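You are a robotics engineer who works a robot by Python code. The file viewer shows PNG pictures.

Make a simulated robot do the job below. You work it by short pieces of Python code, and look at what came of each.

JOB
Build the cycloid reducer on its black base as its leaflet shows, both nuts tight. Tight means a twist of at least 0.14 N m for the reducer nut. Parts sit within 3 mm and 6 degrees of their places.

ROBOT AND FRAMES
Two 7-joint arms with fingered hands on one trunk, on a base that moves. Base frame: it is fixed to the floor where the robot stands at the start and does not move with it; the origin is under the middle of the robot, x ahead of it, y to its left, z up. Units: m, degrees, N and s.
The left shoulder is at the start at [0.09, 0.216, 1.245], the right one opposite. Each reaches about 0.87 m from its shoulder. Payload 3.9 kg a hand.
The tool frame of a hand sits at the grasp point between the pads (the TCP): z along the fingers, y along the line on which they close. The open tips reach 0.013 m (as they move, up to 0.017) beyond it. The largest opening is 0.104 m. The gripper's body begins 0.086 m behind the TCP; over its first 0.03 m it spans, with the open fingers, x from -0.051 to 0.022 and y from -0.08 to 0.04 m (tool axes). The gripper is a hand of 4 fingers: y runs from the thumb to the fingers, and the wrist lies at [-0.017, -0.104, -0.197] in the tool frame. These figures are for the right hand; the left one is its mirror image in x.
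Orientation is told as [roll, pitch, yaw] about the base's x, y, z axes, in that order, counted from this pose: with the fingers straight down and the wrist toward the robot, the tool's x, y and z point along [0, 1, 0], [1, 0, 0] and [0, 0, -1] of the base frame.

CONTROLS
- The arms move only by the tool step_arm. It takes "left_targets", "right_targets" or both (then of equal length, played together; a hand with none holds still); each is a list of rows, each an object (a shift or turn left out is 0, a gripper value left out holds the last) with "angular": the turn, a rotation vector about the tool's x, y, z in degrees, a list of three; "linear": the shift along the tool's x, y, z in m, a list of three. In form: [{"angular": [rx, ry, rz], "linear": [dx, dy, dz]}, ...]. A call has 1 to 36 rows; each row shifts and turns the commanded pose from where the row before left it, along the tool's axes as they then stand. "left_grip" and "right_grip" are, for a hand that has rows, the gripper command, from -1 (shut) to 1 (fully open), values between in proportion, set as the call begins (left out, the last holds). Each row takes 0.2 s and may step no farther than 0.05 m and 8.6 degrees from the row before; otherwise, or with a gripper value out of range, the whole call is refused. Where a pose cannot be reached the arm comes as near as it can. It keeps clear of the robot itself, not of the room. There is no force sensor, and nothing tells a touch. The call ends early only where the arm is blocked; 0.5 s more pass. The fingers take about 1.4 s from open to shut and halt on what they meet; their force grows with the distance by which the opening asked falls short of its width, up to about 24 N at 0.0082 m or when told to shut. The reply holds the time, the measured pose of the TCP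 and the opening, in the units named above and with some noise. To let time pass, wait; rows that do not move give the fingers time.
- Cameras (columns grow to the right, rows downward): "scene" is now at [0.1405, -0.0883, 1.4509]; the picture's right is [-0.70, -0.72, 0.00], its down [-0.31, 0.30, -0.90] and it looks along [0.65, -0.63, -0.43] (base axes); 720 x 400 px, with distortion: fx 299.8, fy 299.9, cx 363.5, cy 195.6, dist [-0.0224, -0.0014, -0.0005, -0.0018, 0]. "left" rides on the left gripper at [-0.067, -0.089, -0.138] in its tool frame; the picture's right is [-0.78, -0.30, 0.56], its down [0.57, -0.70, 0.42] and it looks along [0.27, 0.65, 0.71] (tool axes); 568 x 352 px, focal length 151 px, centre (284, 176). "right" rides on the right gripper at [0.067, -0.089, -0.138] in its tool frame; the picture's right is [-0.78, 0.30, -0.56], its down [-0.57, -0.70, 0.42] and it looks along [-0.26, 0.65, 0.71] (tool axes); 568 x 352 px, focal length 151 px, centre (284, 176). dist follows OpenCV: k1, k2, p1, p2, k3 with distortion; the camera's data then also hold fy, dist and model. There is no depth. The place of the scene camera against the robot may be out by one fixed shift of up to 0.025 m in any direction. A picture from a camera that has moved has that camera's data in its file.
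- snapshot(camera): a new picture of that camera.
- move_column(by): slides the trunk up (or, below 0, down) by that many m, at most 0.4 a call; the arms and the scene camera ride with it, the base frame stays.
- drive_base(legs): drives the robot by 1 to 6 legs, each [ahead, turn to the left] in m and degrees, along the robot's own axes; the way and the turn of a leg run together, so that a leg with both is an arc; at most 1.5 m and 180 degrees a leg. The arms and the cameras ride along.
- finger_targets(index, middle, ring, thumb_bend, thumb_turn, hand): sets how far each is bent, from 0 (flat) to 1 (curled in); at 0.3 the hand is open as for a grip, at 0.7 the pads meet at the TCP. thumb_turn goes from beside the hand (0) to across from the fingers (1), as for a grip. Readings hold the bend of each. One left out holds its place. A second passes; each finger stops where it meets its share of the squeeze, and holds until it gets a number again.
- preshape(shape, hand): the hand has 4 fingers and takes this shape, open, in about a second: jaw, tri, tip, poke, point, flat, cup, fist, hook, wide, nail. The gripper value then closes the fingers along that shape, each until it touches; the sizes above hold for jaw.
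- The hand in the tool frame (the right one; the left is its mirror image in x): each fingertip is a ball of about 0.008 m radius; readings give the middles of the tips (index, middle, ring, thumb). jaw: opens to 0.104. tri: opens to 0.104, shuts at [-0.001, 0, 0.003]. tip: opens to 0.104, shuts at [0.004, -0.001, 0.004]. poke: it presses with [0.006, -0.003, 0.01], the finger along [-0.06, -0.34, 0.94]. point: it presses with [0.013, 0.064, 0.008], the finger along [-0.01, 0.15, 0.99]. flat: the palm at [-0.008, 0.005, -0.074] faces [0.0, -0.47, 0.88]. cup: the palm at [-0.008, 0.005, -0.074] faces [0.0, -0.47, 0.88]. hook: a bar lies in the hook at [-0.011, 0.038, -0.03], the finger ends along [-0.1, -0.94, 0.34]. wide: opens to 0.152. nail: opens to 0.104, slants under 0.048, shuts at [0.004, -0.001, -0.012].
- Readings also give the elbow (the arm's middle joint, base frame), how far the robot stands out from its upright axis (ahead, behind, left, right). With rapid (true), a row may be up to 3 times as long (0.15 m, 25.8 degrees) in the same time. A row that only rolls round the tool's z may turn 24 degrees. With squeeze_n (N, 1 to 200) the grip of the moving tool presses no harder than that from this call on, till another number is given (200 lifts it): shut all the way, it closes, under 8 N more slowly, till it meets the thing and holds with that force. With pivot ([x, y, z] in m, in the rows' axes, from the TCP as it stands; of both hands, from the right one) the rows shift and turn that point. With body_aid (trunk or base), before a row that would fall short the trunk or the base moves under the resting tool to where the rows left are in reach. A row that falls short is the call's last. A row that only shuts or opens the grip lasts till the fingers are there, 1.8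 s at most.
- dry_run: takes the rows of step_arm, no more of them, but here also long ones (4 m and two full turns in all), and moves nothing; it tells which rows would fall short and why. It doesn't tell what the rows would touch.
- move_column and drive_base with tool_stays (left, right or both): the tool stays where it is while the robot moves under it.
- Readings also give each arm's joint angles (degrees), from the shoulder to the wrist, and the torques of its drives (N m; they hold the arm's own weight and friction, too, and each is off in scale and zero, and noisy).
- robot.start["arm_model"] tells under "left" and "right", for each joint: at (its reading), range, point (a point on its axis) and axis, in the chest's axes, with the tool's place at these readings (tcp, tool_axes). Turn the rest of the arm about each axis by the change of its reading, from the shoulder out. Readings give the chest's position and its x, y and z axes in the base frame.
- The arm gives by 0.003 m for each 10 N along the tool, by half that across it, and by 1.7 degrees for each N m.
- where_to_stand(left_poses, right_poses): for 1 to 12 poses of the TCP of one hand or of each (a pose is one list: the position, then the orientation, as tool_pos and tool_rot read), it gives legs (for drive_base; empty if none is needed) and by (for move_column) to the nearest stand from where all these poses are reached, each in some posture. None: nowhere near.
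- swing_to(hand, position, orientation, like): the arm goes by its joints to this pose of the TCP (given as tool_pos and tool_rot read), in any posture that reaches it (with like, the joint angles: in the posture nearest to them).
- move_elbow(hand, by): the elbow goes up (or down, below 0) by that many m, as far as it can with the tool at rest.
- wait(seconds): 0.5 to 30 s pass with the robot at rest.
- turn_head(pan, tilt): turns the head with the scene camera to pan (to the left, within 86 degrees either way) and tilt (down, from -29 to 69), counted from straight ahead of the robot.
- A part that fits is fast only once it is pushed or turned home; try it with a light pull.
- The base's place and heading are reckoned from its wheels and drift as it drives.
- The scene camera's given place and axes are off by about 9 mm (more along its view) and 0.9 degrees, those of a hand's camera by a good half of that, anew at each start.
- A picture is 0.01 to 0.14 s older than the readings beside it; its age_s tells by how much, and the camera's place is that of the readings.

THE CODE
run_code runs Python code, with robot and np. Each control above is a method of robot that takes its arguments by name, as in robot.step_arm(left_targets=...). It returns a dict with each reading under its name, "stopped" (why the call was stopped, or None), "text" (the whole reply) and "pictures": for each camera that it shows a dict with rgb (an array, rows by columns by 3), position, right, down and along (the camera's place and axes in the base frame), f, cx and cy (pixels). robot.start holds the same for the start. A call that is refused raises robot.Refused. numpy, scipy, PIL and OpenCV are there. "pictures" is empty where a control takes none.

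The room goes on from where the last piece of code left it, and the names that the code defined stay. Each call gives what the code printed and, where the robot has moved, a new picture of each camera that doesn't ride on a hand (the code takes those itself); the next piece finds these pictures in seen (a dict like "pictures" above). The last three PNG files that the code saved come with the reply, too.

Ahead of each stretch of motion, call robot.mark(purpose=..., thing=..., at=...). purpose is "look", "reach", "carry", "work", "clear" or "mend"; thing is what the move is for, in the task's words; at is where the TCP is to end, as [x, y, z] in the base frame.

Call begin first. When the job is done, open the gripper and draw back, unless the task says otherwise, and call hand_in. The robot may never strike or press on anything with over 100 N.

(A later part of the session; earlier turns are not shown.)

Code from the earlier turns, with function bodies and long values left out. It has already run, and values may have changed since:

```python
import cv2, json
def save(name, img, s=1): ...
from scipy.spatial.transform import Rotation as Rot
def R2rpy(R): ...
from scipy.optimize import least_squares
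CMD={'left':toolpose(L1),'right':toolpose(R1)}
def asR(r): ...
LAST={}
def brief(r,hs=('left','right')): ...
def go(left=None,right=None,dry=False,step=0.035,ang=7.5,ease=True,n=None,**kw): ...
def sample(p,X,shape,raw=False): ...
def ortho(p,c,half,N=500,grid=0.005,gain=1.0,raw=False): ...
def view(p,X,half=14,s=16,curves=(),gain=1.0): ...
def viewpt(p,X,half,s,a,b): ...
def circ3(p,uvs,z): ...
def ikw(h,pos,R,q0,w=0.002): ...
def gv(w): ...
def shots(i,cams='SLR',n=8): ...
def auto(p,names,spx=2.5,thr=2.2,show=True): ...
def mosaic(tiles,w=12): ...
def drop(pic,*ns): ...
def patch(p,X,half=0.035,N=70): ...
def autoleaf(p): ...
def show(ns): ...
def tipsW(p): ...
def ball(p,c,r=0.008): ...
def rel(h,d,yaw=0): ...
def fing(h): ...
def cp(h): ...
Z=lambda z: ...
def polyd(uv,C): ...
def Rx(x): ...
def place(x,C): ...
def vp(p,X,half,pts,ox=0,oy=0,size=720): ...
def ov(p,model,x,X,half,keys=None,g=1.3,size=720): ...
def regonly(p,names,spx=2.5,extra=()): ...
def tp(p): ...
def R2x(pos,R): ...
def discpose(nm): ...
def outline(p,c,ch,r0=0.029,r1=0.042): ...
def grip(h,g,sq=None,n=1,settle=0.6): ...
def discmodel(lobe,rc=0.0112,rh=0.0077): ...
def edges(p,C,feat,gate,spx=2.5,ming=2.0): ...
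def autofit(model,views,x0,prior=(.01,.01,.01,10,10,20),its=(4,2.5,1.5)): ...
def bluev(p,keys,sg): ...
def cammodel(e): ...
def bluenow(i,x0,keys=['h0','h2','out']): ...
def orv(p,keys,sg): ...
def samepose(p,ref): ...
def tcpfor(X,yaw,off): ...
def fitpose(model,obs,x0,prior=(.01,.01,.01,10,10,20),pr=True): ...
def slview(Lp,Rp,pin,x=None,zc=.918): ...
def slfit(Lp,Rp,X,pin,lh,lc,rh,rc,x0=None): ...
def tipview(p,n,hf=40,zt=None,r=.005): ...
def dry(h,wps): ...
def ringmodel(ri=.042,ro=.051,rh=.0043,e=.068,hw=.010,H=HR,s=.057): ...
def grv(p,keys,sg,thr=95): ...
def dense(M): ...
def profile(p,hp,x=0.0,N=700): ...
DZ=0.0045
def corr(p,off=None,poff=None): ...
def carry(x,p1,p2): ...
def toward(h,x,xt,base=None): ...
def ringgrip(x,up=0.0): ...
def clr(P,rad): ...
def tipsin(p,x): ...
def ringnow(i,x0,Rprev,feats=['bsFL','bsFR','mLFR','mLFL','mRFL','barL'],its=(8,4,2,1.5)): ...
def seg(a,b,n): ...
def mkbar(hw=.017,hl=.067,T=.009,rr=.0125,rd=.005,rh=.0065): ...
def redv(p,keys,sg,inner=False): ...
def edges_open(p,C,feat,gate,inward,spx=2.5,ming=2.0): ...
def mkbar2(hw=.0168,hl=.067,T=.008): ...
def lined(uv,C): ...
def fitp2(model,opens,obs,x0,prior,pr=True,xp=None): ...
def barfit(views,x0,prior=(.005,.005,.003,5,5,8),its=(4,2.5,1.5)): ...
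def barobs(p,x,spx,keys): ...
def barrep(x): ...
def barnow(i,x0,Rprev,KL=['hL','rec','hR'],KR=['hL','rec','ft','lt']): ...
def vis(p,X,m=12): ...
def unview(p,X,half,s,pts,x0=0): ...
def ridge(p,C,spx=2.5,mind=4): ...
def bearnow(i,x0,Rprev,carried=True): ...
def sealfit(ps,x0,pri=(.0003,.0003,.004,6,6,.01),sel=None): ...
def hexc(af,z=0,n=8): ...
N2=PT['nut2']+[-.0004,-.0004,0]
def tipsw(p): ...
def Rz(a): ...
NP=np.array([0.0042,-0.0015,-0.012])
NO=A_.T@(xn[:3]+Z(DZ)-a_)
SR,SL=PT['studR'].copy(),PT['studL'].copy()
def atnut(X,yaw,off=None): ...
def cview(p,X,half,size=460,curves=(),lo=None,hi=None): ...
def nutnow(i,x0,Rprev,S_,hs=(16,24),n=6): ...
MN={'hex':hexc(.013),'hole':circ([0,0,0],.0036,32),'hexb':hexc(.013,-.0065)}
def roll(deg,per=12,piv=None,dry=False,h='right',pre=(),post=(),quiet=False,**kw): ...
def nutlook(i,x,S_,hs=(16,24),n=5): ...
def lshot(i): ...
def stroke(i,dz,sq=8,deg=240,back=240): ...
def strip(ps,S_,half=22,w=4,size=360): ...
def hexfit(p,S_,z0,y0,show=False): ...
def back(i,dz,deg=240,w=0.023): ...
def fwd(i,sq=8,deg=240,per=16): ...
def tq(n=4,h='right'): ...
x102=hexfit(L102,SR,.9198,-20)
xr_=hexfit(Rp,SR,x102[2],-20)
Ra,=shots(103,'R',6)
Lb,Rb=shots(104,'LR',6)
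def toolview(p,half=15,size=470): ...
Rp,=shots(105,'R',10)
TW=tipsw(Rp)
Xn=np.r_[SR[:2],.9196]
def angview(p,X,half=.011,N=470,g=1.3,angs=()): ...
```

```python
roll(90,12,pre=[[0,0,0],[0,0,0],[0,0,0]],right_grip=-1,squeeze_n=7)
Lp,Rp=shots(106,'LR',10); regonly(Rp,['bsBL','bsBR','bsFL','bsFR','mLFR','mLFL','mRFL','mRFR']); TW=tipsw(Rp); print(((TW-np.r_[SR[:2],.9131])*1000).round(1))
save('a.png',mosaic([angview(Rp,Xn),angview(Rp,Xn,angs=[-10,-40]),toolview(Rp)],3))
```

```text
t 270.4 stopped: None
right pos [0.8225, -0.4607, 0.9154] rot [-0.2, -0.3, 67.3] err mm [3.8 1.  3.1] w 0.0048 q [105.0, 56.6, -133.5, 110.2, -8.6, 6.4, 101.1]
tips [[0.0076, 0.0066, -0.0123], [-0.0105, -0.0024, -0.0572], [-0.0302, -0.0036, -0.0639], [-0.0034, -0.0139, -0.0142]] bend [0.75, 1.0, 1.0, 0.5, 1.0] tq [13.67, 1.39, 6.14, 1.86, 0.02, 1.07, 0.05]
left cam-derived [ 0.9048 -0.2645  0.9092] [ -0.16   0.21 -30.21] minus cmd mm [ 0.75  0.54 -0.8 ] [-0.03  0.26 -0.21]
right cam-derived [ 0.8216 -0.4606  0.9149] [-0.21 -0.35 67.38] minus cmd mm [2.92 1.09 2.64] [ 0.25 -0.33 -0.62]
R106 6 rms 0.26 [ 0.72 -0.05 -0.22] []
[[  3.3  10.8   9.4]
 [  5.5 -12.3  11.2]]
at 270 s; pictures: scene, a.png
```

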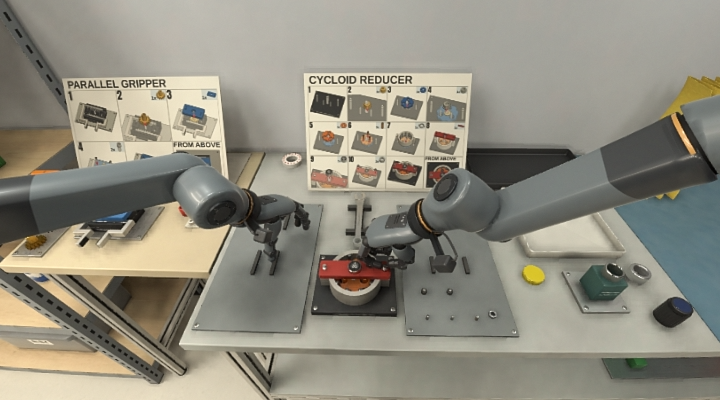

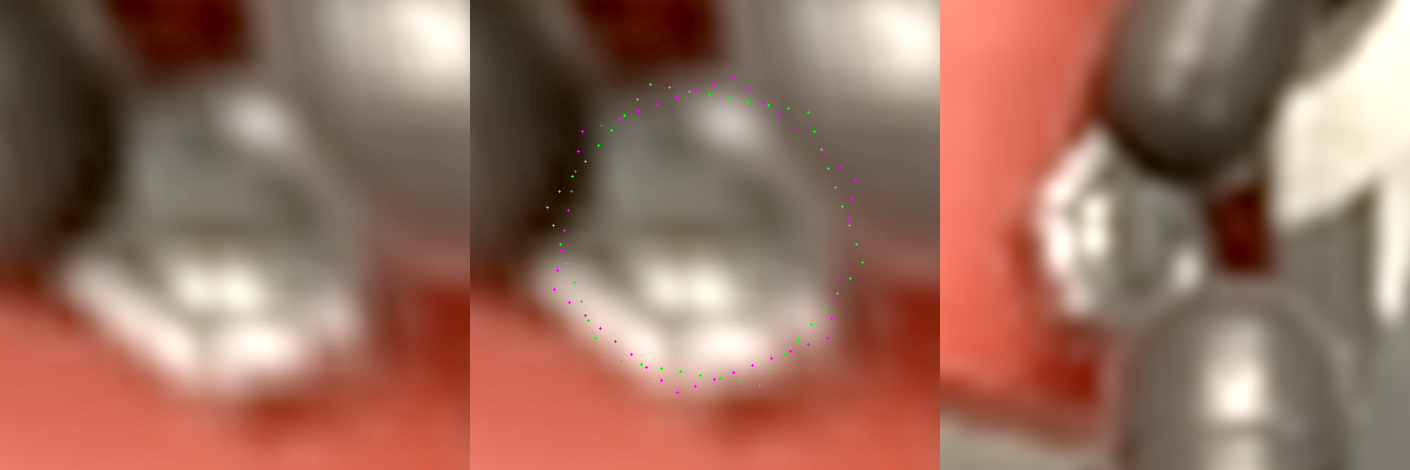

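```python
robot.mark(purpose='clear',thing='first nut',at=list(map(float,CMD['right'][0]+[0,0,.025])))
go(right=[rel('right',[0,0,0]),rel('right',[0,0,.012]),rel('right',[0,-.02,.028])],n=5,right_grip=gv(0.024)); print(LAST['right_elbow'])
def fk(q,h='right',jac=False):
    m=robot.start['arm_model'][h]; R=np.eye(3); t=np.zeros(3); P=[];A=[]
    for i in range(7):
        a=np.array(m['axis'][i]); a/=np.linalg.norm(a); p=np.array(m['point'][i]); P.append(R@p+t); A.append(R@a)
        Ri=Rot.from_rotvec(a*np.radians(q[i]-m['at'][i])).as_matrix(); t=t+R@(p-Ri@p); R=R@Ri
    C=np.array(LAST['chest axes']).T; c=np.array(LAST['chest position']); P=np.array(P)@C.T+c; A=np.array(A)@C.T
    pos=C@(R@np.array(m['tcp'])+t)+c; Rt=C@R@np.array(m['tool_axes']).T
    if jac: return pos,Rt,np.r_[np.cross(A,pos-P).T,A.T],P
    return pos,Rt
def ik(pos,R,q0,h='right',w=0.0005):
    rg=np.array(robot.start['arm_model'][h]['range']); q0=np.clip(q0,rg[:,0]+1e-3,rg[:,1]-1e-3)
    def f(q):
        p,Rt=fk(q,h); return np.r_[(p-pos)*100,Rot.from_matrix(R.T@Rt).as_rotvec()*20,(q-q0)*w]
    s=least_squares(f,q0,bounds=(rg[:,0],rg[:,1])); return s.x,np.linalg.norm(s.fun[:6])
q=LAST['right_joint angles']; p,R,J,P=fk(q,jac=True); print(p.round(4),R2rpy(R).round(1),P[3].round(3))
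y2=63; tcp2=tcpfor(np.r_[N2[:2],0.859+DZ+0.0125],y2,NP)
for q0 in (q,[0,55,-20,135,60,-60,-10]):
    for dz in (.04,0):
        s,e=ik(tcp2+[0,0,dz],asR(y2),np.array(q0,float)); print(s.round(0),round(e,3),fk(s,jac=True)[3][3].round(3))
dry('right',[(np.r_[0.77,-0.58,0.925],y2),(tcp2+[0,0,.04],y2),(tcp2,y2)])
Lp=lshot(107); x107=hexfit(Lp,SR,.9195,-40)
save('a.png',np.hstack([cview(L102,SR-[0,0,.004],22,470),cview(Lp,SR-[0,0,.004],22,470),cview(Lp,SR-[0,0,.004],22,470,[place(x107,MN['hex']),place(x107,MN['hexb'])])]))
```

```text
t 271.8 stopped: None
right pos [0.8207, -0.4814, 0.943] rot [-0.2, -0.2, 67.7] err mm [2.  0.3 2.7] w 0.0237 q [110.1, 61.2, -136.7, 112.7, -9.1, 10.2, 100.9]
[0.6235, -0.7939, 1.3581]
[ 0.8202 -0.4834  0.9444] [-0.2 -0.2 67.6] [ 0.625 -0.796  1.359]
[ 104.   94. -147.  120.  -25.   18.   88.] 0.0 [ 0.489 -0.898  1.326]
[  90.   91. -138.  118.  -16.   13.   77.] 0.0 [ 0.508 -0.899  1.303]
[ -8.  61.  -6. 133.  77. -66. -30.] 0.0 [ 0.383 -0.888  1.081]
[ -8.  61. -12. 129.  74. -61. -33.] 0.0 [ 0.382 -0.885  1.077]
every row is in reach
left cam-derived [ 0.9045 -0.2645  0.9103] [ -0.12   0.1  -30.24] minus cmd mm [0.54 0.54 0.31] [-0.05  0.15 -0.24]
L107 3 rms 0.15 [-0.57 -0.18  0.28] []
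L107 top 919.12 flats -36.5 dx 0.12 score 20
at 272 s; pictures: scene, a.png
```

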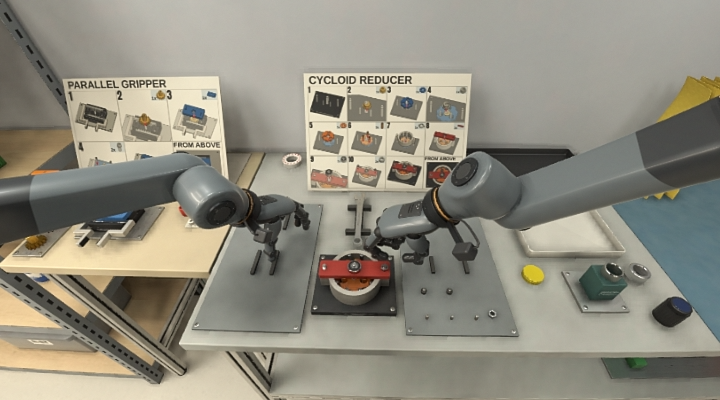

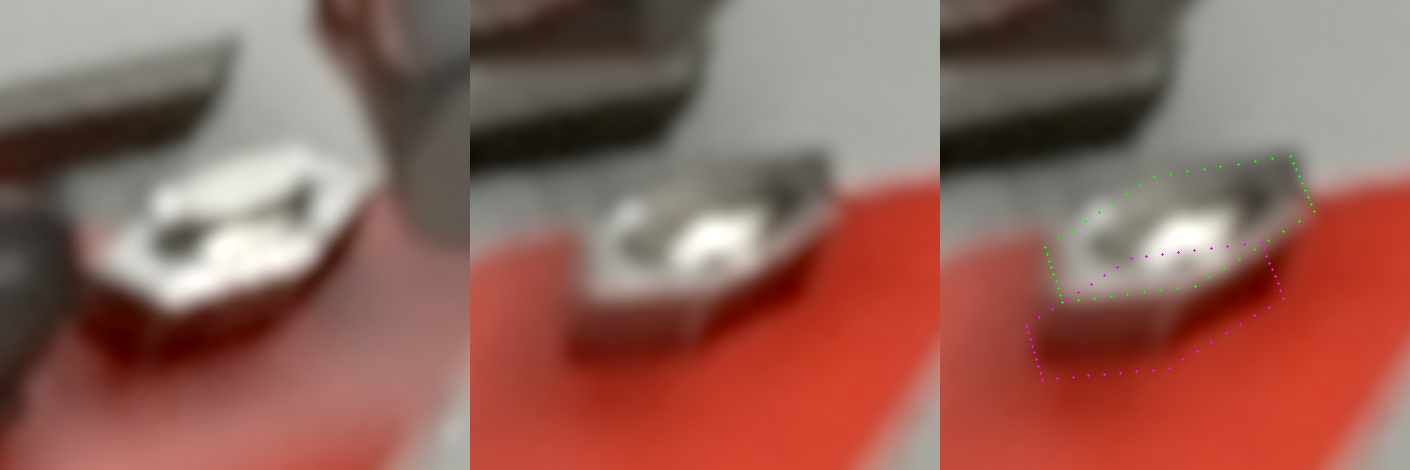

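```python
def face(p,S_,az,d=.0065,z0=.909,z1=.927,hw=.007,k=26000,ticks=True):
    n=np.array([np.cos(np.radians(az)),np.sin(np.radians(az)),0]); t=np.array([-n[1],n[0],0]); u=np.arange(-hw,hw,1/k); z=np.arange(z1,z0,-1/k); U,Zz=np.meshgrid(u,z)
    P=np.r_[S_[:2],0]+n*d+U.ravel()[:,None]*t+Zz.ravel()[:,None]*[0,0,1]
    im=np.sqrt(np.clip(sample(p,P,U.shape,False),0,255)/255); im=np.ascontiguousarray((np.clip((im-.15)/.8,0,1)*255).astype(np.uint8))
    for zz in np.arange(910,927,1):
        y=int((z1-zz/1000)*k); cv2.line(im,(0,y),(16 if zz%5==0 else 7,y),(0,255,0),1)
        if zz%5==0: cv2.putText(im,str(zz),(18,y+4),0,.45,(0,255,0),1)
    cv2.putText(im,p['name'],(250,16),0,.5,(255,255,0),1); return im
T=[face(L91,SR,69),face(L92,SR,105),face(L96,SR,108),face(L98,SR,108),face(L100,SR,108),face(L102,SR,106),face(L107,SR,80),face(L107,SR,140)]
save('a.png',mosaic(T,4))
T=[face(R74,SR,-94,d=.0105,z0=.895,z1=.925,hw=.02,k=16000),face(R82,SR,-94,d=.0105,z0=.895,z1=.925,hw=.02,k=16000)]
save('b.png',mosaic(T,2))
```

```text
at 272 s; pictures: a.png, b.png
```

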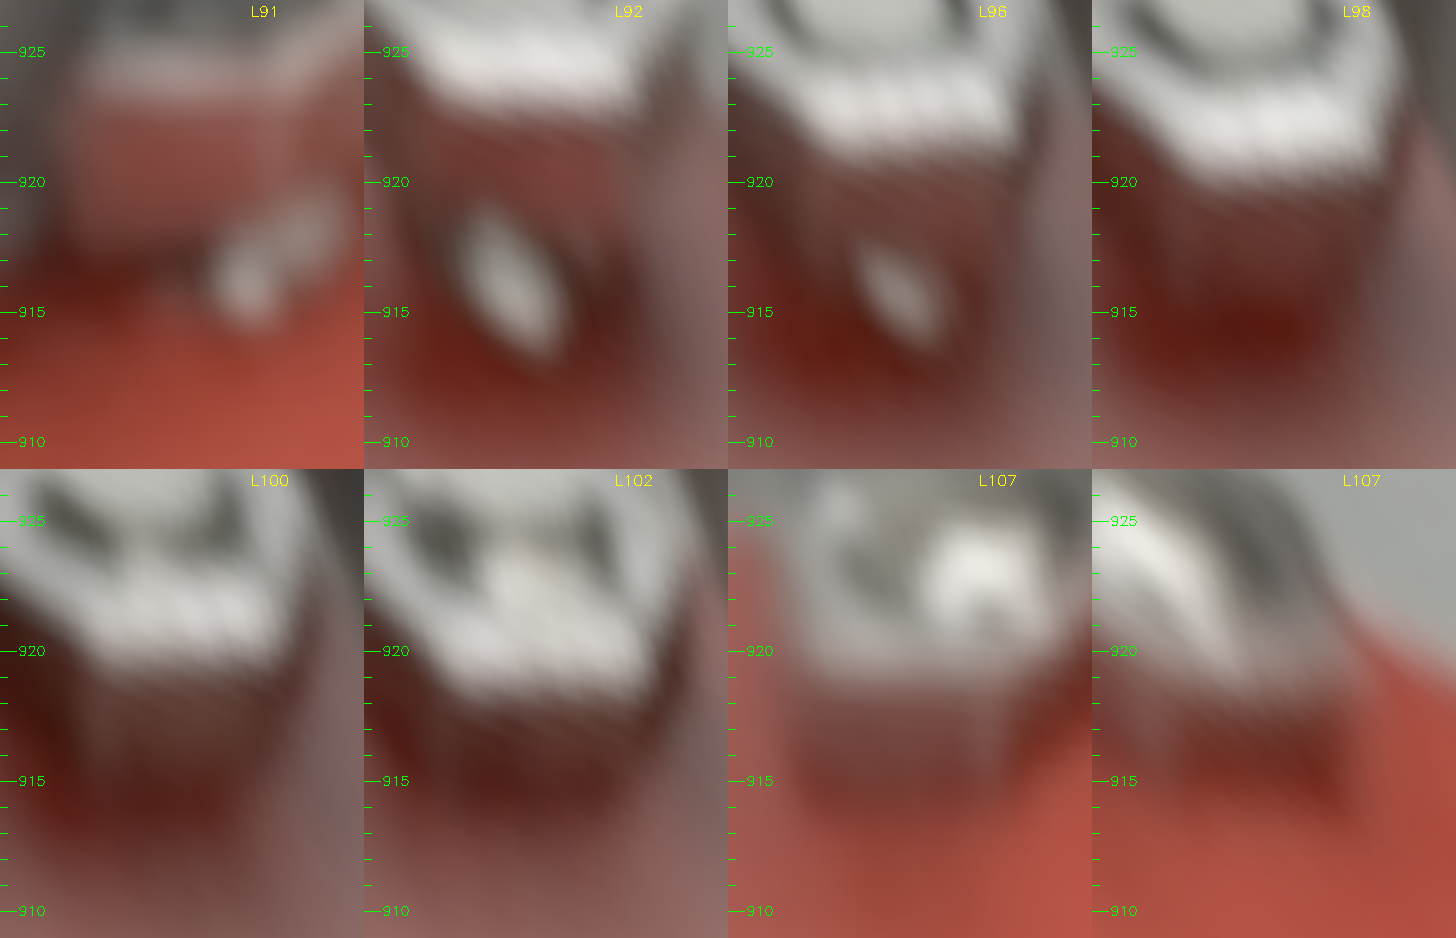

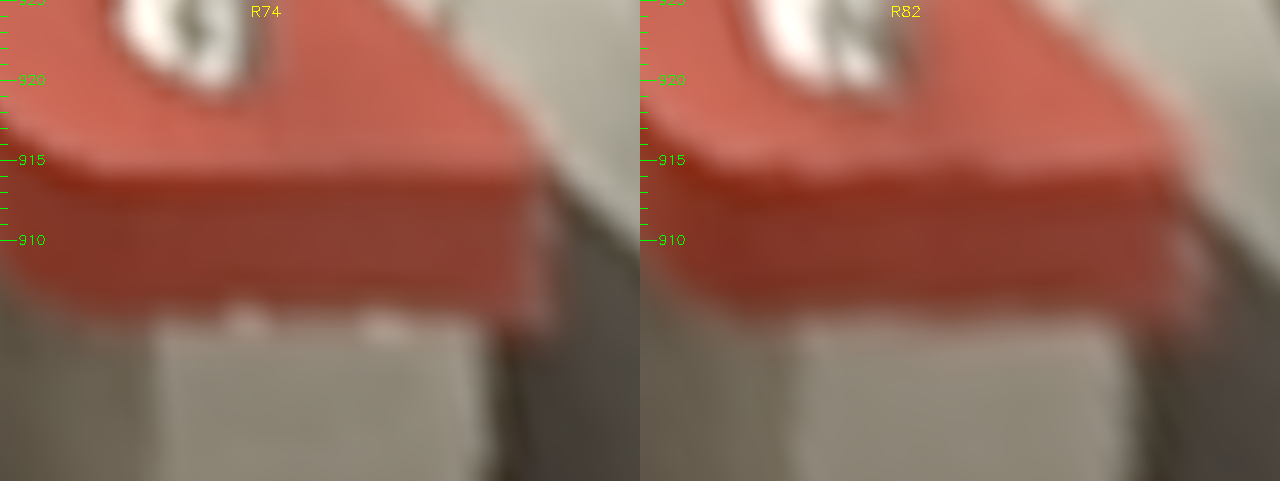

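```python
robot.mark(purpose='reach',thing='second nut',at=[float(tcp2[0]),float(tcp2[1]),0.86])
r=robot.move_elbow(hand='right',by=-0.27); LAST.update(r); brief(r,['right']); print(r['right_elbow'],r['text'][:200])
W=[(np.r_[0.785,-0.56,0.932],y2),(tcp2+[0.004,0.01,.04],y2),(tcp2+[0,0,.022],y2)]
dry('right',W+[(tcp2-[0,0,.006],y2)])
```

```text
t 274.4 stopped: None
right pos [0.8207, -0.481, 0.9427] rot [-0.1, -0.1, 67.6] err mm [2.  0.7 2.4] w 0.0237 q [41.2, 56.2, -45.0, 102.9, -95.7, 58.8, 152.5]
[0.5711, -0.8454, 1.117] time: 274.4
left_tool_pos: [0.9049, -0.2672, 0.9109]
left_tool_rot: [-0.3, 0.3, -30.2]
left_width: 0.0805
left_shape: tri
left_bend: [0.38, 0.39, 0.95, 0.4, 0.99]
left_fingertips: [[-0.0111, 0.0491, 0
every row is in reach
at 274 s; pictures: scene
```

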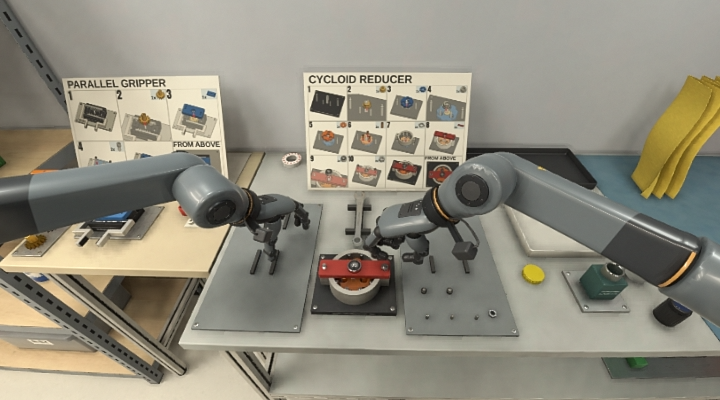

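```python
def side(p,Rp,k=9000):
    a_,A_=tp(Rp); o=a_-Z(DZ); y=np.arange(-.085,.06,1/k); z=np.arange(-.06,.012,1/k); Y,Zz=np.meshgrid(y,z)
    P=o+np.c_[0*Y.ravel()+.002,Y.ravel(),Zz.ravel()]@A_.T
    im=np.ascontiguousarray((np.sqrt(np.clip(sample(p,P,Y.shape,False),0,255)/255)*255).astype(np.uint8))
    for yy in range(-80,60,10):
        for zz in range(-60,12,10): cv2.circle(im,(int((yy/1000+.085)*k),int((zz/1000+.06)*k)),4 if yy==zz==0 else 2,(0,255,0),-1)
    for t in np.array(Rp['tips'])[[0,3]]: cv2.circle(im,(int((t[1]+.085)*k),int((t[2]+.06)*k)),int(.008*k),(255,0,255),1)
    return im
save('a.png',side(L91,R91)); save('b.png',side(L92,R92)); save('c.png',side(L90,R90))
```

```text
at 274 s; pictures: a.png, b.png, c.png
```

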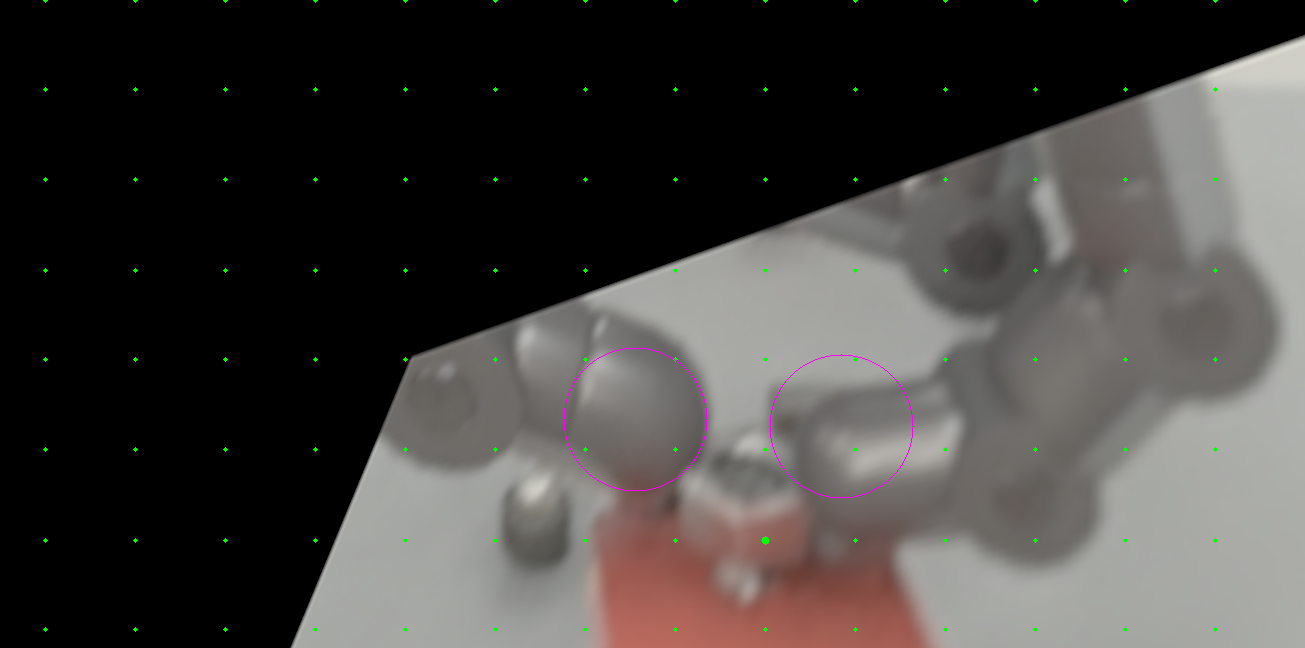

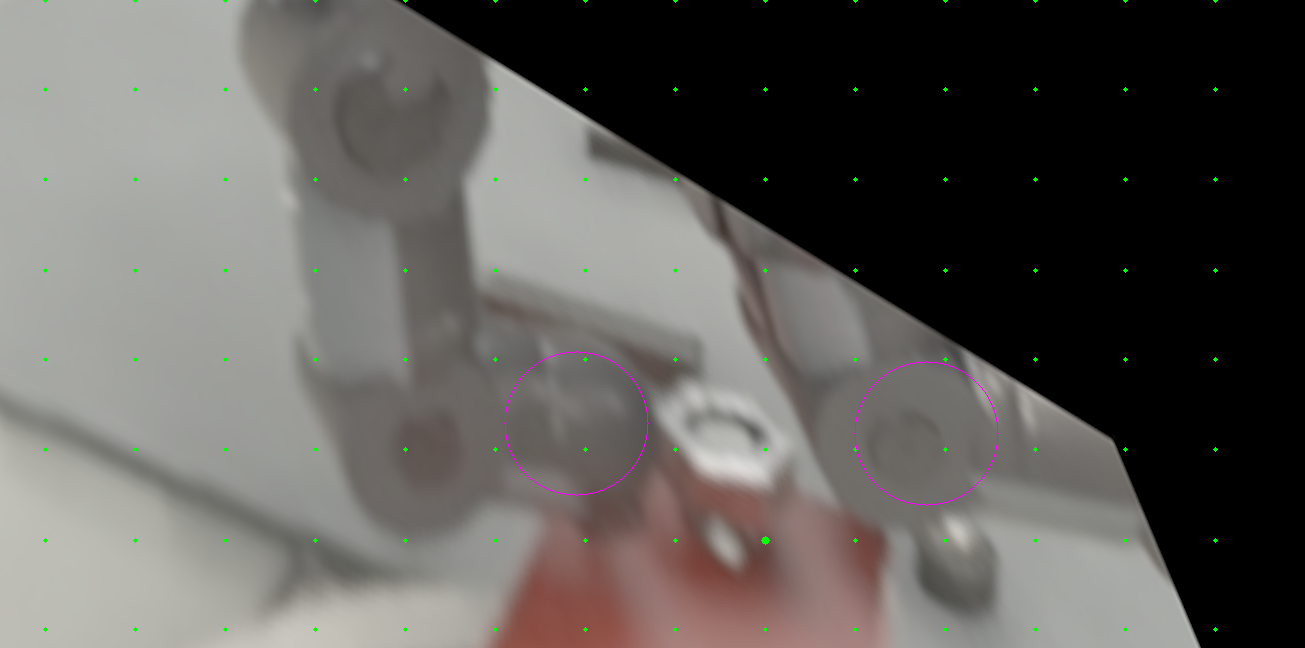

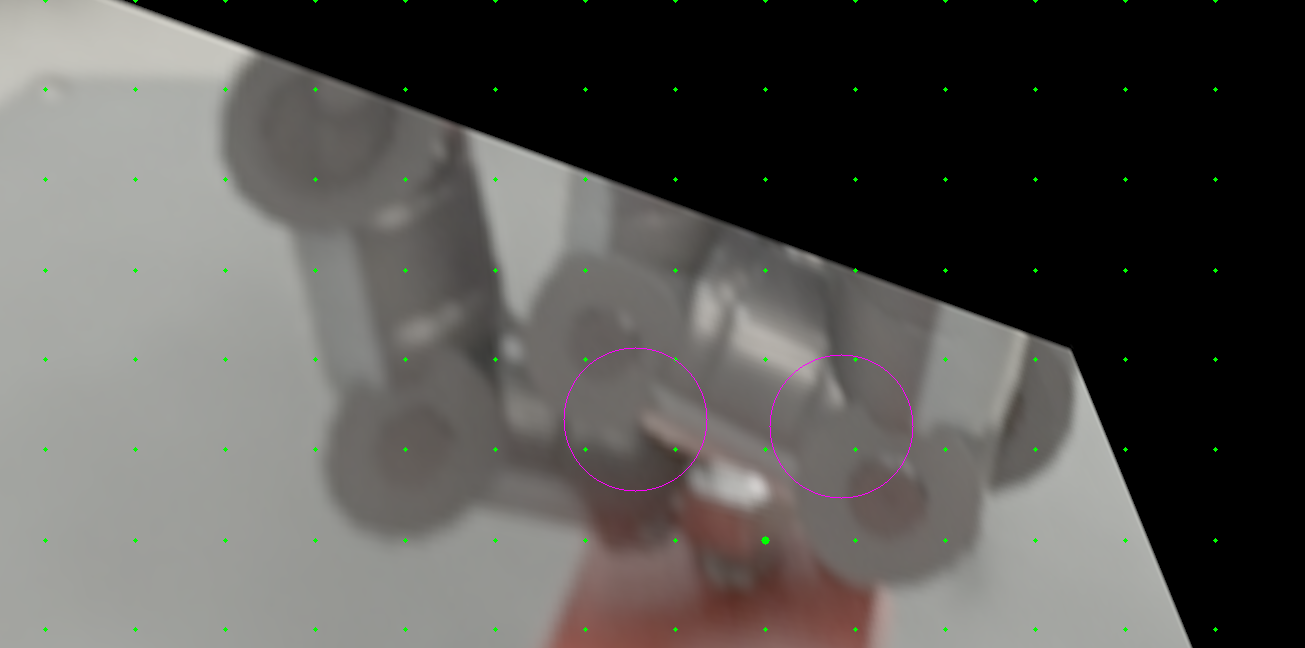

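```python
qa=np.array(LAST['right_joint angles'])
for zt in (.05,.08):
    tgt=tcp2+[0.004,0.005,zt]; qb,e=ik(tgt,asR(y2),np.array([-6,61,-6,133,77,-66,-30.])); print(tgt.round(3),qb.round(0),e)
    for s in np.linspace(0,1,13):
        p,R,J,P=fk(qa+(qb-qa)*s,jac=True); pts=p+np.array([[0,-.05,-.01],[.009,.047,-.01],[.067,-.089,-.138],[-.04,.06,-.05]])@R.T
        print(round(s,2),p.round(3),'tool z',R[:,2].round(2),'lowest',pts[:,2].min().round(3),'cam',pts[2].round(3),'wrist',P[5].round(3))
```

```text
[ 0.747 -0.652  0.914] [ -7.  62.  -5. 133.  78. -68. -28.] 2.1426123666444517e-06
0.0 [ 0.82  -0.48   0.942] tool z [ 0.  0. -1.] lowest 0.952 cam [ 0.723 -0.537  1.08 ] wrist [ 0.795 -0.584  1.139]
0.08 [ 0.817 -0.441  0.994] tool z [ 0.1   0.28 -0.96] lowest 0.989 cam [ 0.716 -0.543  1.098] wrist [ 0.787 -0.597  1.151]
0.17 [ 0.828 -0.424  1.053] tool z [ 0.22  0.5  -0.84] lowest 1.034 cam [ 0.717 -0.548  1.114] wrist [ 0.782 -0.613  1.162]
0.25 [ 0.851 -0.43   1.109] tool z [ 0.37  0.63 -0.68] lowest 1.08 cam [ 0.725 -0.553  1.128] wrist [ 0.778 -0.632  1.17 ]
0.33 [ 0.882 -0.458  1.15 ] tool z [ 0.53  0.65 -0.54] lowest 1.114 cam [ 0.738 -0.562  1.14 ] wrist [ 0.775 -0.652  1.174]
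0.42 [ 0.914 -0.502  1.169] tool z [ 0.66  0.58 -0.48] lowest 1.13 cam [ 0.754 -0.575  1.147] wrist [ 0.772 -0.673  1.175]
0.5 [ 0.941 -0.552  1.161] tool z [ 0.74  0.44 -0.5 ] lowest 1.123 cam [ 0.769 -0.593  1.145] wrist [ 0.768 -0.693  1.172]
0.58 [ 0.953 -0.599  1.13 ] tool z [ 0.75  0.3  -0.59] lowest 1.096 cam [ 0.777 -0.614  1.132] wrist [ 0.764 -0.711  1.165]
0.67 [ 0.948 -0.636  1.082] tool z [ 0.67  0.18 -0.72] lowest 1.055 cam [ 0.773 -0.635  1.112] wrist [ 0.758 -0.727  1.156]
0.75 [ 0.922 -0.659  1.027] tool z [ 0.52  0.09 -0.85] lowest 1.011 cam [ 0.755 -0.653  1.088] wrist [ 0.75  -0.739  1.145]
0.83 [ 0.876 -0.667  0.976] tool z [ 0.34  0.03 -0.94] lowest 0.971 cam [ 0.725 -0.669  1.068] wrist [ 0.74  -0.748  1.134]
0.92 [ 0.816 -0.663  0.937] tool z [ 0.15  0.   -0.99] lowest 0.941 cam [ 0.687 -0.684  1.056] wrist [ 0.728 -0.752  1.122]
1.0 [ 0.747 -0.652  0.914] tool z [ 0. -0. -1.] lowest 0.924 cam [ 0.647 -0.701  1.052] wrist [ 0.714 -0.753  1.111]
[ 0.747 -0.652  0.944] [ -6.  63.  -1. 135.  82. -70. -26.] 7.447111327221481e-06
0.0 [ 0.82  -0.48   0.942] tool z [ 0.  0. -1.] lowest 0.952 cam [ 0.723 -0.537  1.08 ] wrist [ 0.795 -0.584  1.139]
0.08 [ 0.818 -0.441  0.998] tool z [ 0.1   0.28 -0.95] lowest 0.993 cam [ 0.717 -0.543  1.101] wrist [ 0.787 -0.597  1.154]
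0.17 [ 0.83  -0.424  1.062] tool z [ 0.23  0.51 -0.83] lowest 1.043 cam [ 0.718 -0.548  1.12 ] wrist [ 0.782 -0.615  1.168]
0.25 [ 0.853 -0.432  1.122] tool z [ 0.38  0.64 -0.66] lowest 1.092 cam [ 0.726 -0.554  1.138] wrist [ 0.777 -0.634  1.179]
0.33 [ 0.884 -0.462  1.167] tool z [ 0.54  0.66 -0.52] lowest 1.131 cam [ 0.739 -0.563  1.154] wrist [ 0.774 -0.655  1.186]
0.42 [ 0.916 -0.508  1.189] tool z [ 0.67  0.58 -0.45] lowest 1.149 cam [ 0.755 -0.577  1.164] wrist [ 0.77  -0.677  1.189]
0.5 [ 0.942 -0.559  1.183] tool z [ 0.76  0.45 -0.48] lowest 1.145 cam [ 0.77  -0.596  1.164] wrist [ 0.767 -0.697  1.188]
0.58 [ 0.954 -0.606  1.154] tool z [ 0.76  0.31 -0.58] lowest 1.119 cam [ 0.777 -0.617  1.154] wrist [ 0.762 -0.715  1.184]
0.67 [ 0.948 -0.641  1.107] tool z [ 0.67  0.19 -0.71] lowest 1.08 cam [ 0.773 -0.637  1.136] wrist [ 0.756 -0.73   1.178]
0.75 [ 0.922 -0.662  1.054] tool z [ 0.52  0.1  -0.85] lowest 1.037 cam [ 0.756 -0.654  1.115] wrist [ 0.749 -0.742  1.169]
0.83 [ 0.877 -0.668  1.004] tool z [ 0.34  0.05 -0.94] lowest 0.998 cam [ 0.725 -0.669  1.096] wrist [ 0.739 -0.75   1.16 ]
0.92 [ 0.817 -0.663  0.966] tool z [ 0.16  0.01 -0.99] lowest 0.97 cam [ 0.687 -0.684  1.085] wrist [ 0.728 -0.753  1.15 ]
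1.0 [ 0.747 -0.652  0.944] tool z [ 0. -0. -1.] lowest 0.954 cam [ 0.647 -0.701  1.082] wrist [ 0.714 -0.753  1.141]
at 274 s; pictures: none, as the robot has not moved
```

```python
tgt=tcp2+[0.004,0.005,0.07]; qb,e=ik(tgt,asR(y2),np.array([-6,61,-6,133,77,-66,-30.]))
try:
    r=robot.swing_to(hand='right',position=list(map(float,tgt)),orientation=[0,0,y2],like=list(map(float,qb))); LAST.update(r); CMD['right']=(tgt,asR(y2)); brief(r,['right']); print(r['right_elbow'])
except robot.Refused as e: print('refused',e)
```

```text
t 278.5 stopped: None
right pos [0.7467, -0.6527, 0.9342] rot [-0.3, -0.1, 63.0] err mm [ 0.  -0.4  0.2] w 0.0237 q [-6.3, 63.3, -3.2, 134.7, 80.3, -68.2, -26.8]
[0.3915, -0.89, 1.092]
at 278 s; pictures: scene
```

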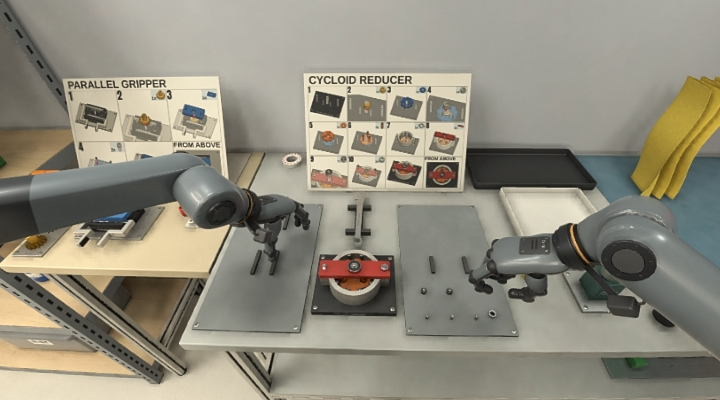

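```python
y2=123.5; tcp2=tcpfor(np.r_[N2[:2],0.859+DZ+0.0125],y2,NP)
W=[(tcp2+[0,0,.035],y2-8),(tcp2+[0,0,.015],y2)]
if dry('right',W+[(tcp2-[0,0,.006],y2)]):
    go(right=W); fing('right')
    Rp,=shots(108,'R',8); regonly(Rp,['bsFL','bsFR','bsBR','mRFL','mRFR']); TW=tipsw(Rp); print(((TW-np.r_[N2[:2],.859])*1000).round(1),((TW.mean(0)-N2)*1000).round(1))
    save('a.png',np.hstack([view(Rp,N2+[0,0,.008],35,10,[N2+hexc(.013)@Rz(14.4).T,TW],1.7),angview(Rp,N2,N=700,angs=[14.4])]))
    save('b.png',np.clip(Rp['f32'],0,255).astype(np.uint8),2)
```

```text
every row is in reach
t 280.8 stopped: None
right pos [0.7415, -0.6538, 0.8801] rot [-0.1, -0.1, 123.7] err mm [ 0.6 -0.6  1.1] w 0.0237 q [17.4, 57.5, -22.9, 113.0, 97.9, -95.8, -83.7]
tips [[0.0096, 0.018, -0.0114], [-0.0111, -0.0038, -0.0448], [-0.0303, -0.0073, -0.0536], [0.0002, -0.0207, -0.0131]] bend [0.72, 0.93, 0.95, 0.5, 1.0] tq [11.68, 6.68, 9.0, 4.0, 0.11, -0.07, -0.15]
right cam-derived [ 0.7427 -0.654   0.8784] [-9.0000e-02 -1.2000e-01  1.2371e+02] minus cmd mm [ 1.73 -0.88 -0.61] [ 0.15 -0.    0.21]
R108 1 rms 0.55 [-1.43 -0.2   0.05] []
[[-15.1  12.1  26.4]
 [ 14.2 -14.9  28. ]] [-0.4 -1.4 19.9]
at 281 s; pictures: scene, a.png, b.png
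```

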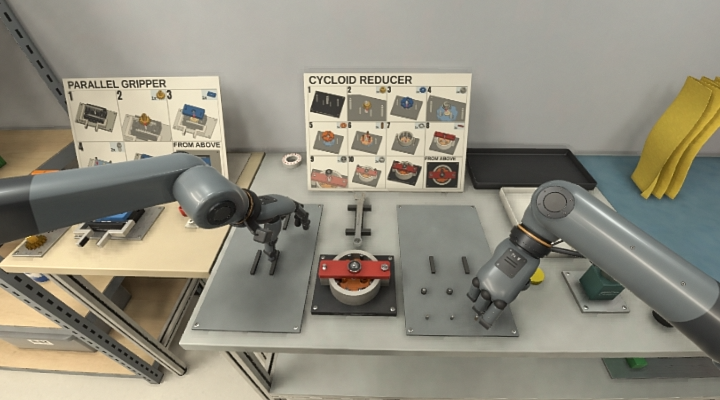

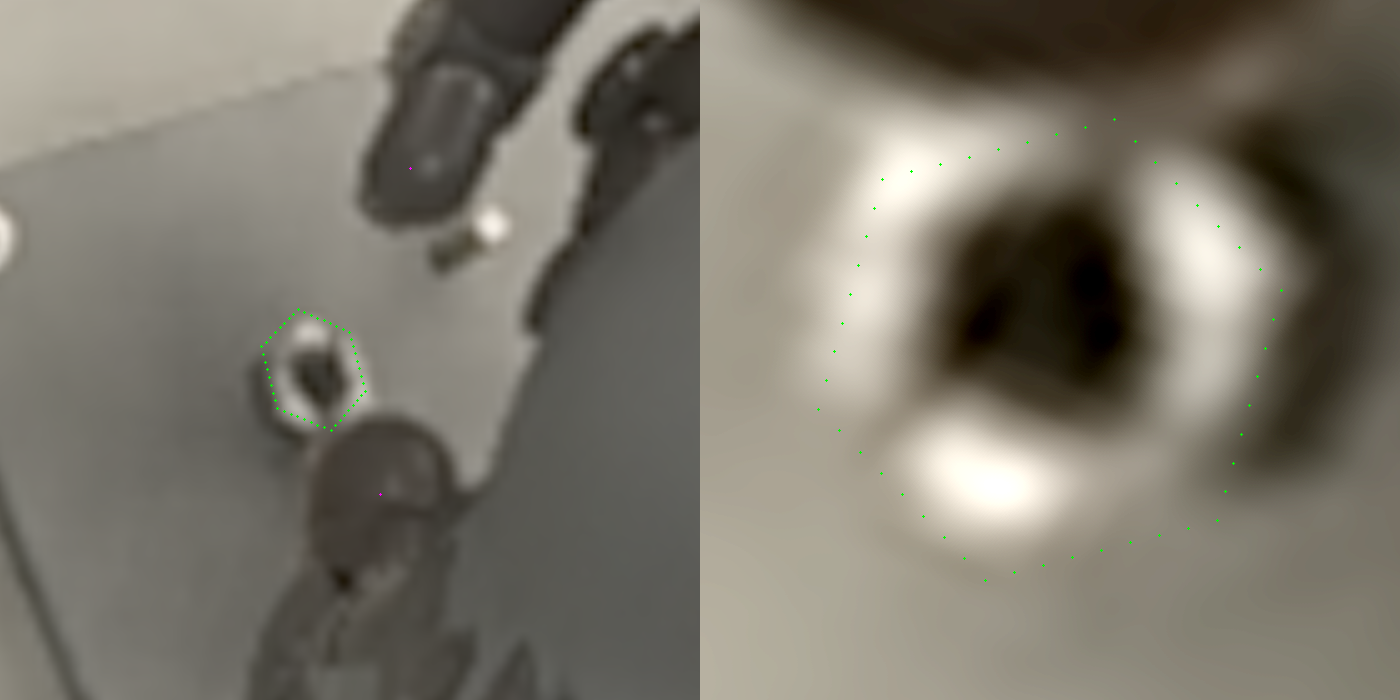

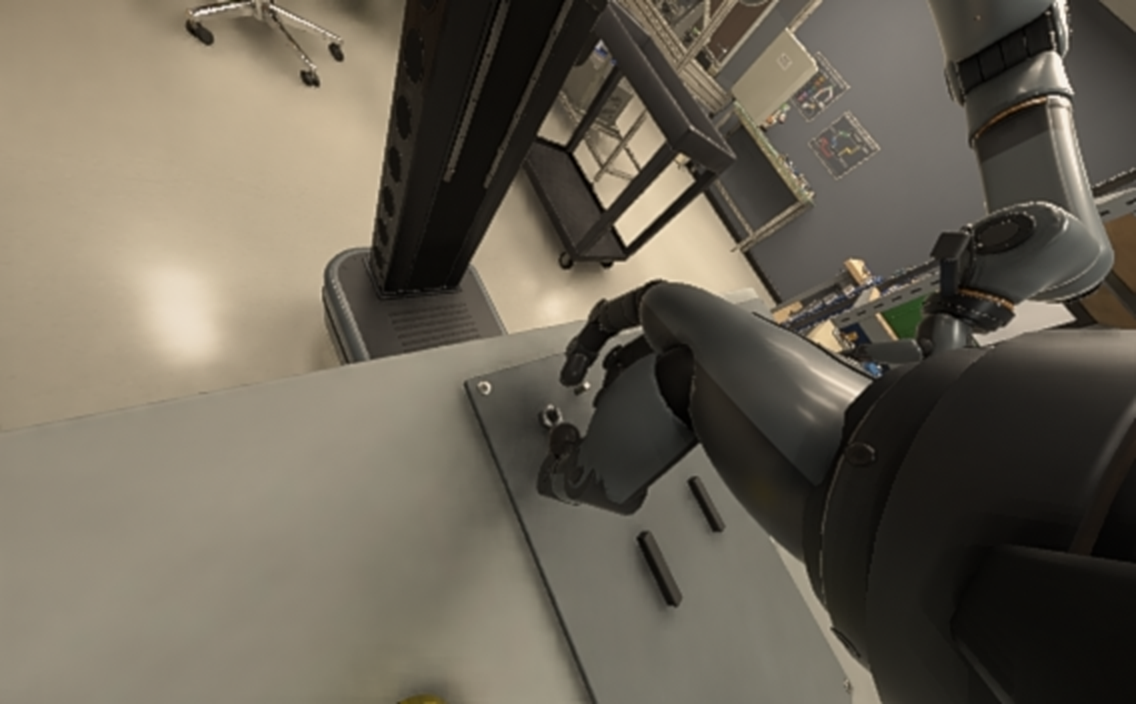

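```python
N2b=N2+[.0009,.0003,0]
go(right=[rel('right',[-.0002,.0028,-.009]),rel('right',[-.0002,.0028,-.0195])],n=5); fing('right')
Rp,=shots(109,'R',6); regonly(Rp,['bsFL','bsFR','bsBR','mRFL','mRFR']); TW=tipsw(Rp); print(((TW-np.r_[N2b[:2],.859])*1000).round(1),((TW.mean(0)-N2b)*1000).round(1))
save('a.png',np.hstack([toolview(R84,22,600),toolview(Rp,22,600)]))
save('b.png',angview(Rp,N2b,N=500,angs=[14.4]))
```

```text
t 281.9 stopped: None
right pos [0.7411, -0.6504, 0.8606] rot [-0.2, 0.0, 123.6] err mm [ 0.4 -0.   1.1] w 0.0241 q [17.1, 56.2, -24.7, 111.6, 95.8, -94.4, -84.9]
tips [[0.0088, 0.0178, -0.0123], [-0.0111, -0.0038, -0.0448], [-0.0303, -0.0073, -0.0536], [0.0002, -0.0207, -0.0131]] bend [0.72, 0.93, 0.95, 0.5, 1.0] tq [8.76, 7.56, 7.51, 2.87, -0.5, -0.07, -0.22]
right cam-derived [ 0.7403 -0.6498  0.8615] [-1.900e-01 -6.000e-02  1.237e+02] minus cmd mm [-0.44  0.52  2.01] [ 0.15 -0.12  0.2 ]
R109 1 rms 0.24 [-0.07 -0.45 -0.21] []
[[-16.2  16.   10.1]
 [ 12.3 -11.3  10.8]] [-1.9  2.4  3.2]
at 282 s; pictures: scene, a.png, b.png
```

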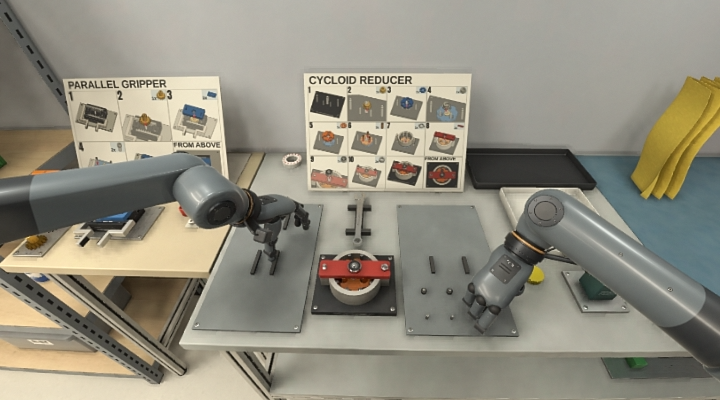

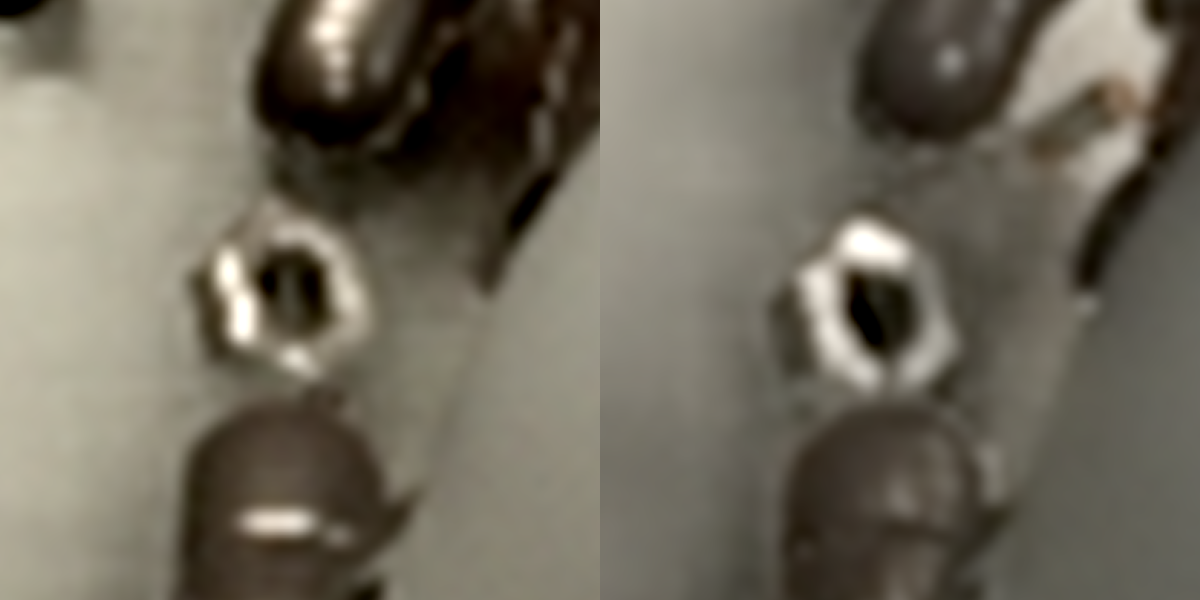

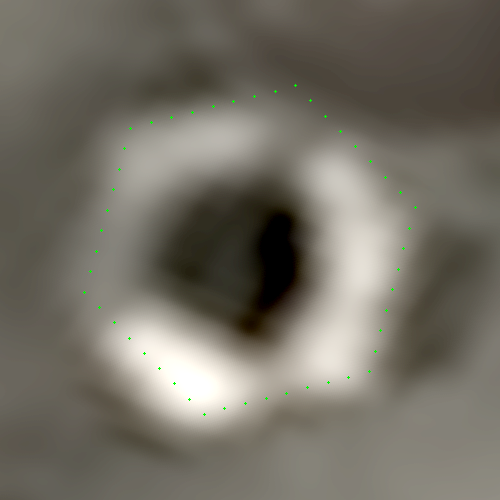

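```python
grip('right',-1,5)
Ra,=shots(110,'R',6)
robot.mark(purpose='carry',thing='second nut',at=[float(SL[0]),float(SL[1]),0.93])
go(right=[rel('right',[0,0,.03])],n=4,ease=False); fing('right')
Rb,=shots(111,'R',8)
def tooloverlay(p,off,ang,half=15,size=470,tilt=(0,0)):
    a_,A_=tp(p); yaw=np.degrees(np.arctan2(A_[1,1],A_[0,1])); x=np.r_[a_-Z(DZ)+A_@off,tilt[0],tilt[1],yaw+ang]
    return cview(p,a_-Z(DZ)+A_@NO,half,size,[place(x,MN['hex']),place(x,MN['hole']),place(x,MN['hexb'])])
NO1=NO+[0,0,.0019]
save('a.png',mosaic([toolview(R86),toolview(Ra),toolview(Rb)]+[tooloverlay(p,NO1,11) for p in (R86,Ra,Rb)],3))
```

```text
t 283.6 stopped: None
right pos [0.741, -0.65, 0.8601] rot [-0.2, -0.1, 123.6] err mm [0.3 0.4 0.6] w 0.0101 q [17.0, 56.2, -24.7, 111.6, 95.8, -94.4, -85.0]
tips [[0.0068, 0.01, -0.0131], [-0.0109, -0.0029, -0.0529], [-0.0303, -0.0067, -0.0611], [0.0005, -0.0161, -0.0143]] bend [0.75, 0.98, 1.0, 0.5, 1.0] tq [9.93, 6.94, 7.81, 3.5, -0.43, 0.03, -0.22]
right cam-derived [ 0.7415 -0.6502  0.8599] [ -0.23  -0.17 123.59] minus cmd mm [0.8  0.2  0.45] [ 0.27 -0.1   0.09]
t 284.9 stopped: None
right pos [0.7399, -0.6511, 0.889] rot [-0.2, 0.0, 123.5] err mm [-0.8 -0.7 -0.5] w 0.0089 q [17.6, 58.0, -21.9, 114.2, 98.8, -96.2, -82.4]
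tips [[0.0078, 0.0093, -0.0114], [-0.0114, -0.0031, -0.0548], [-0.0301, -0.0061, -0.0628], [0.0005, -0.0161, -0.0143]] bend [0.75, 0.99, 1.0, 0.5, 1.0] tq [11.48, 7.02, 8.91, 3.77, 0.07, -0.06, -0.14]
right cam-derived [ 0.7401 -0.6523  0.8892] [-2.0000e-01 -1.1000e-01  1.2358e+02] minus cmd mm [-0.64 -1.98 -0.3 ] [ 0.2  -0.11  0.08]
at 285 s; pictures: scene, a.png
```

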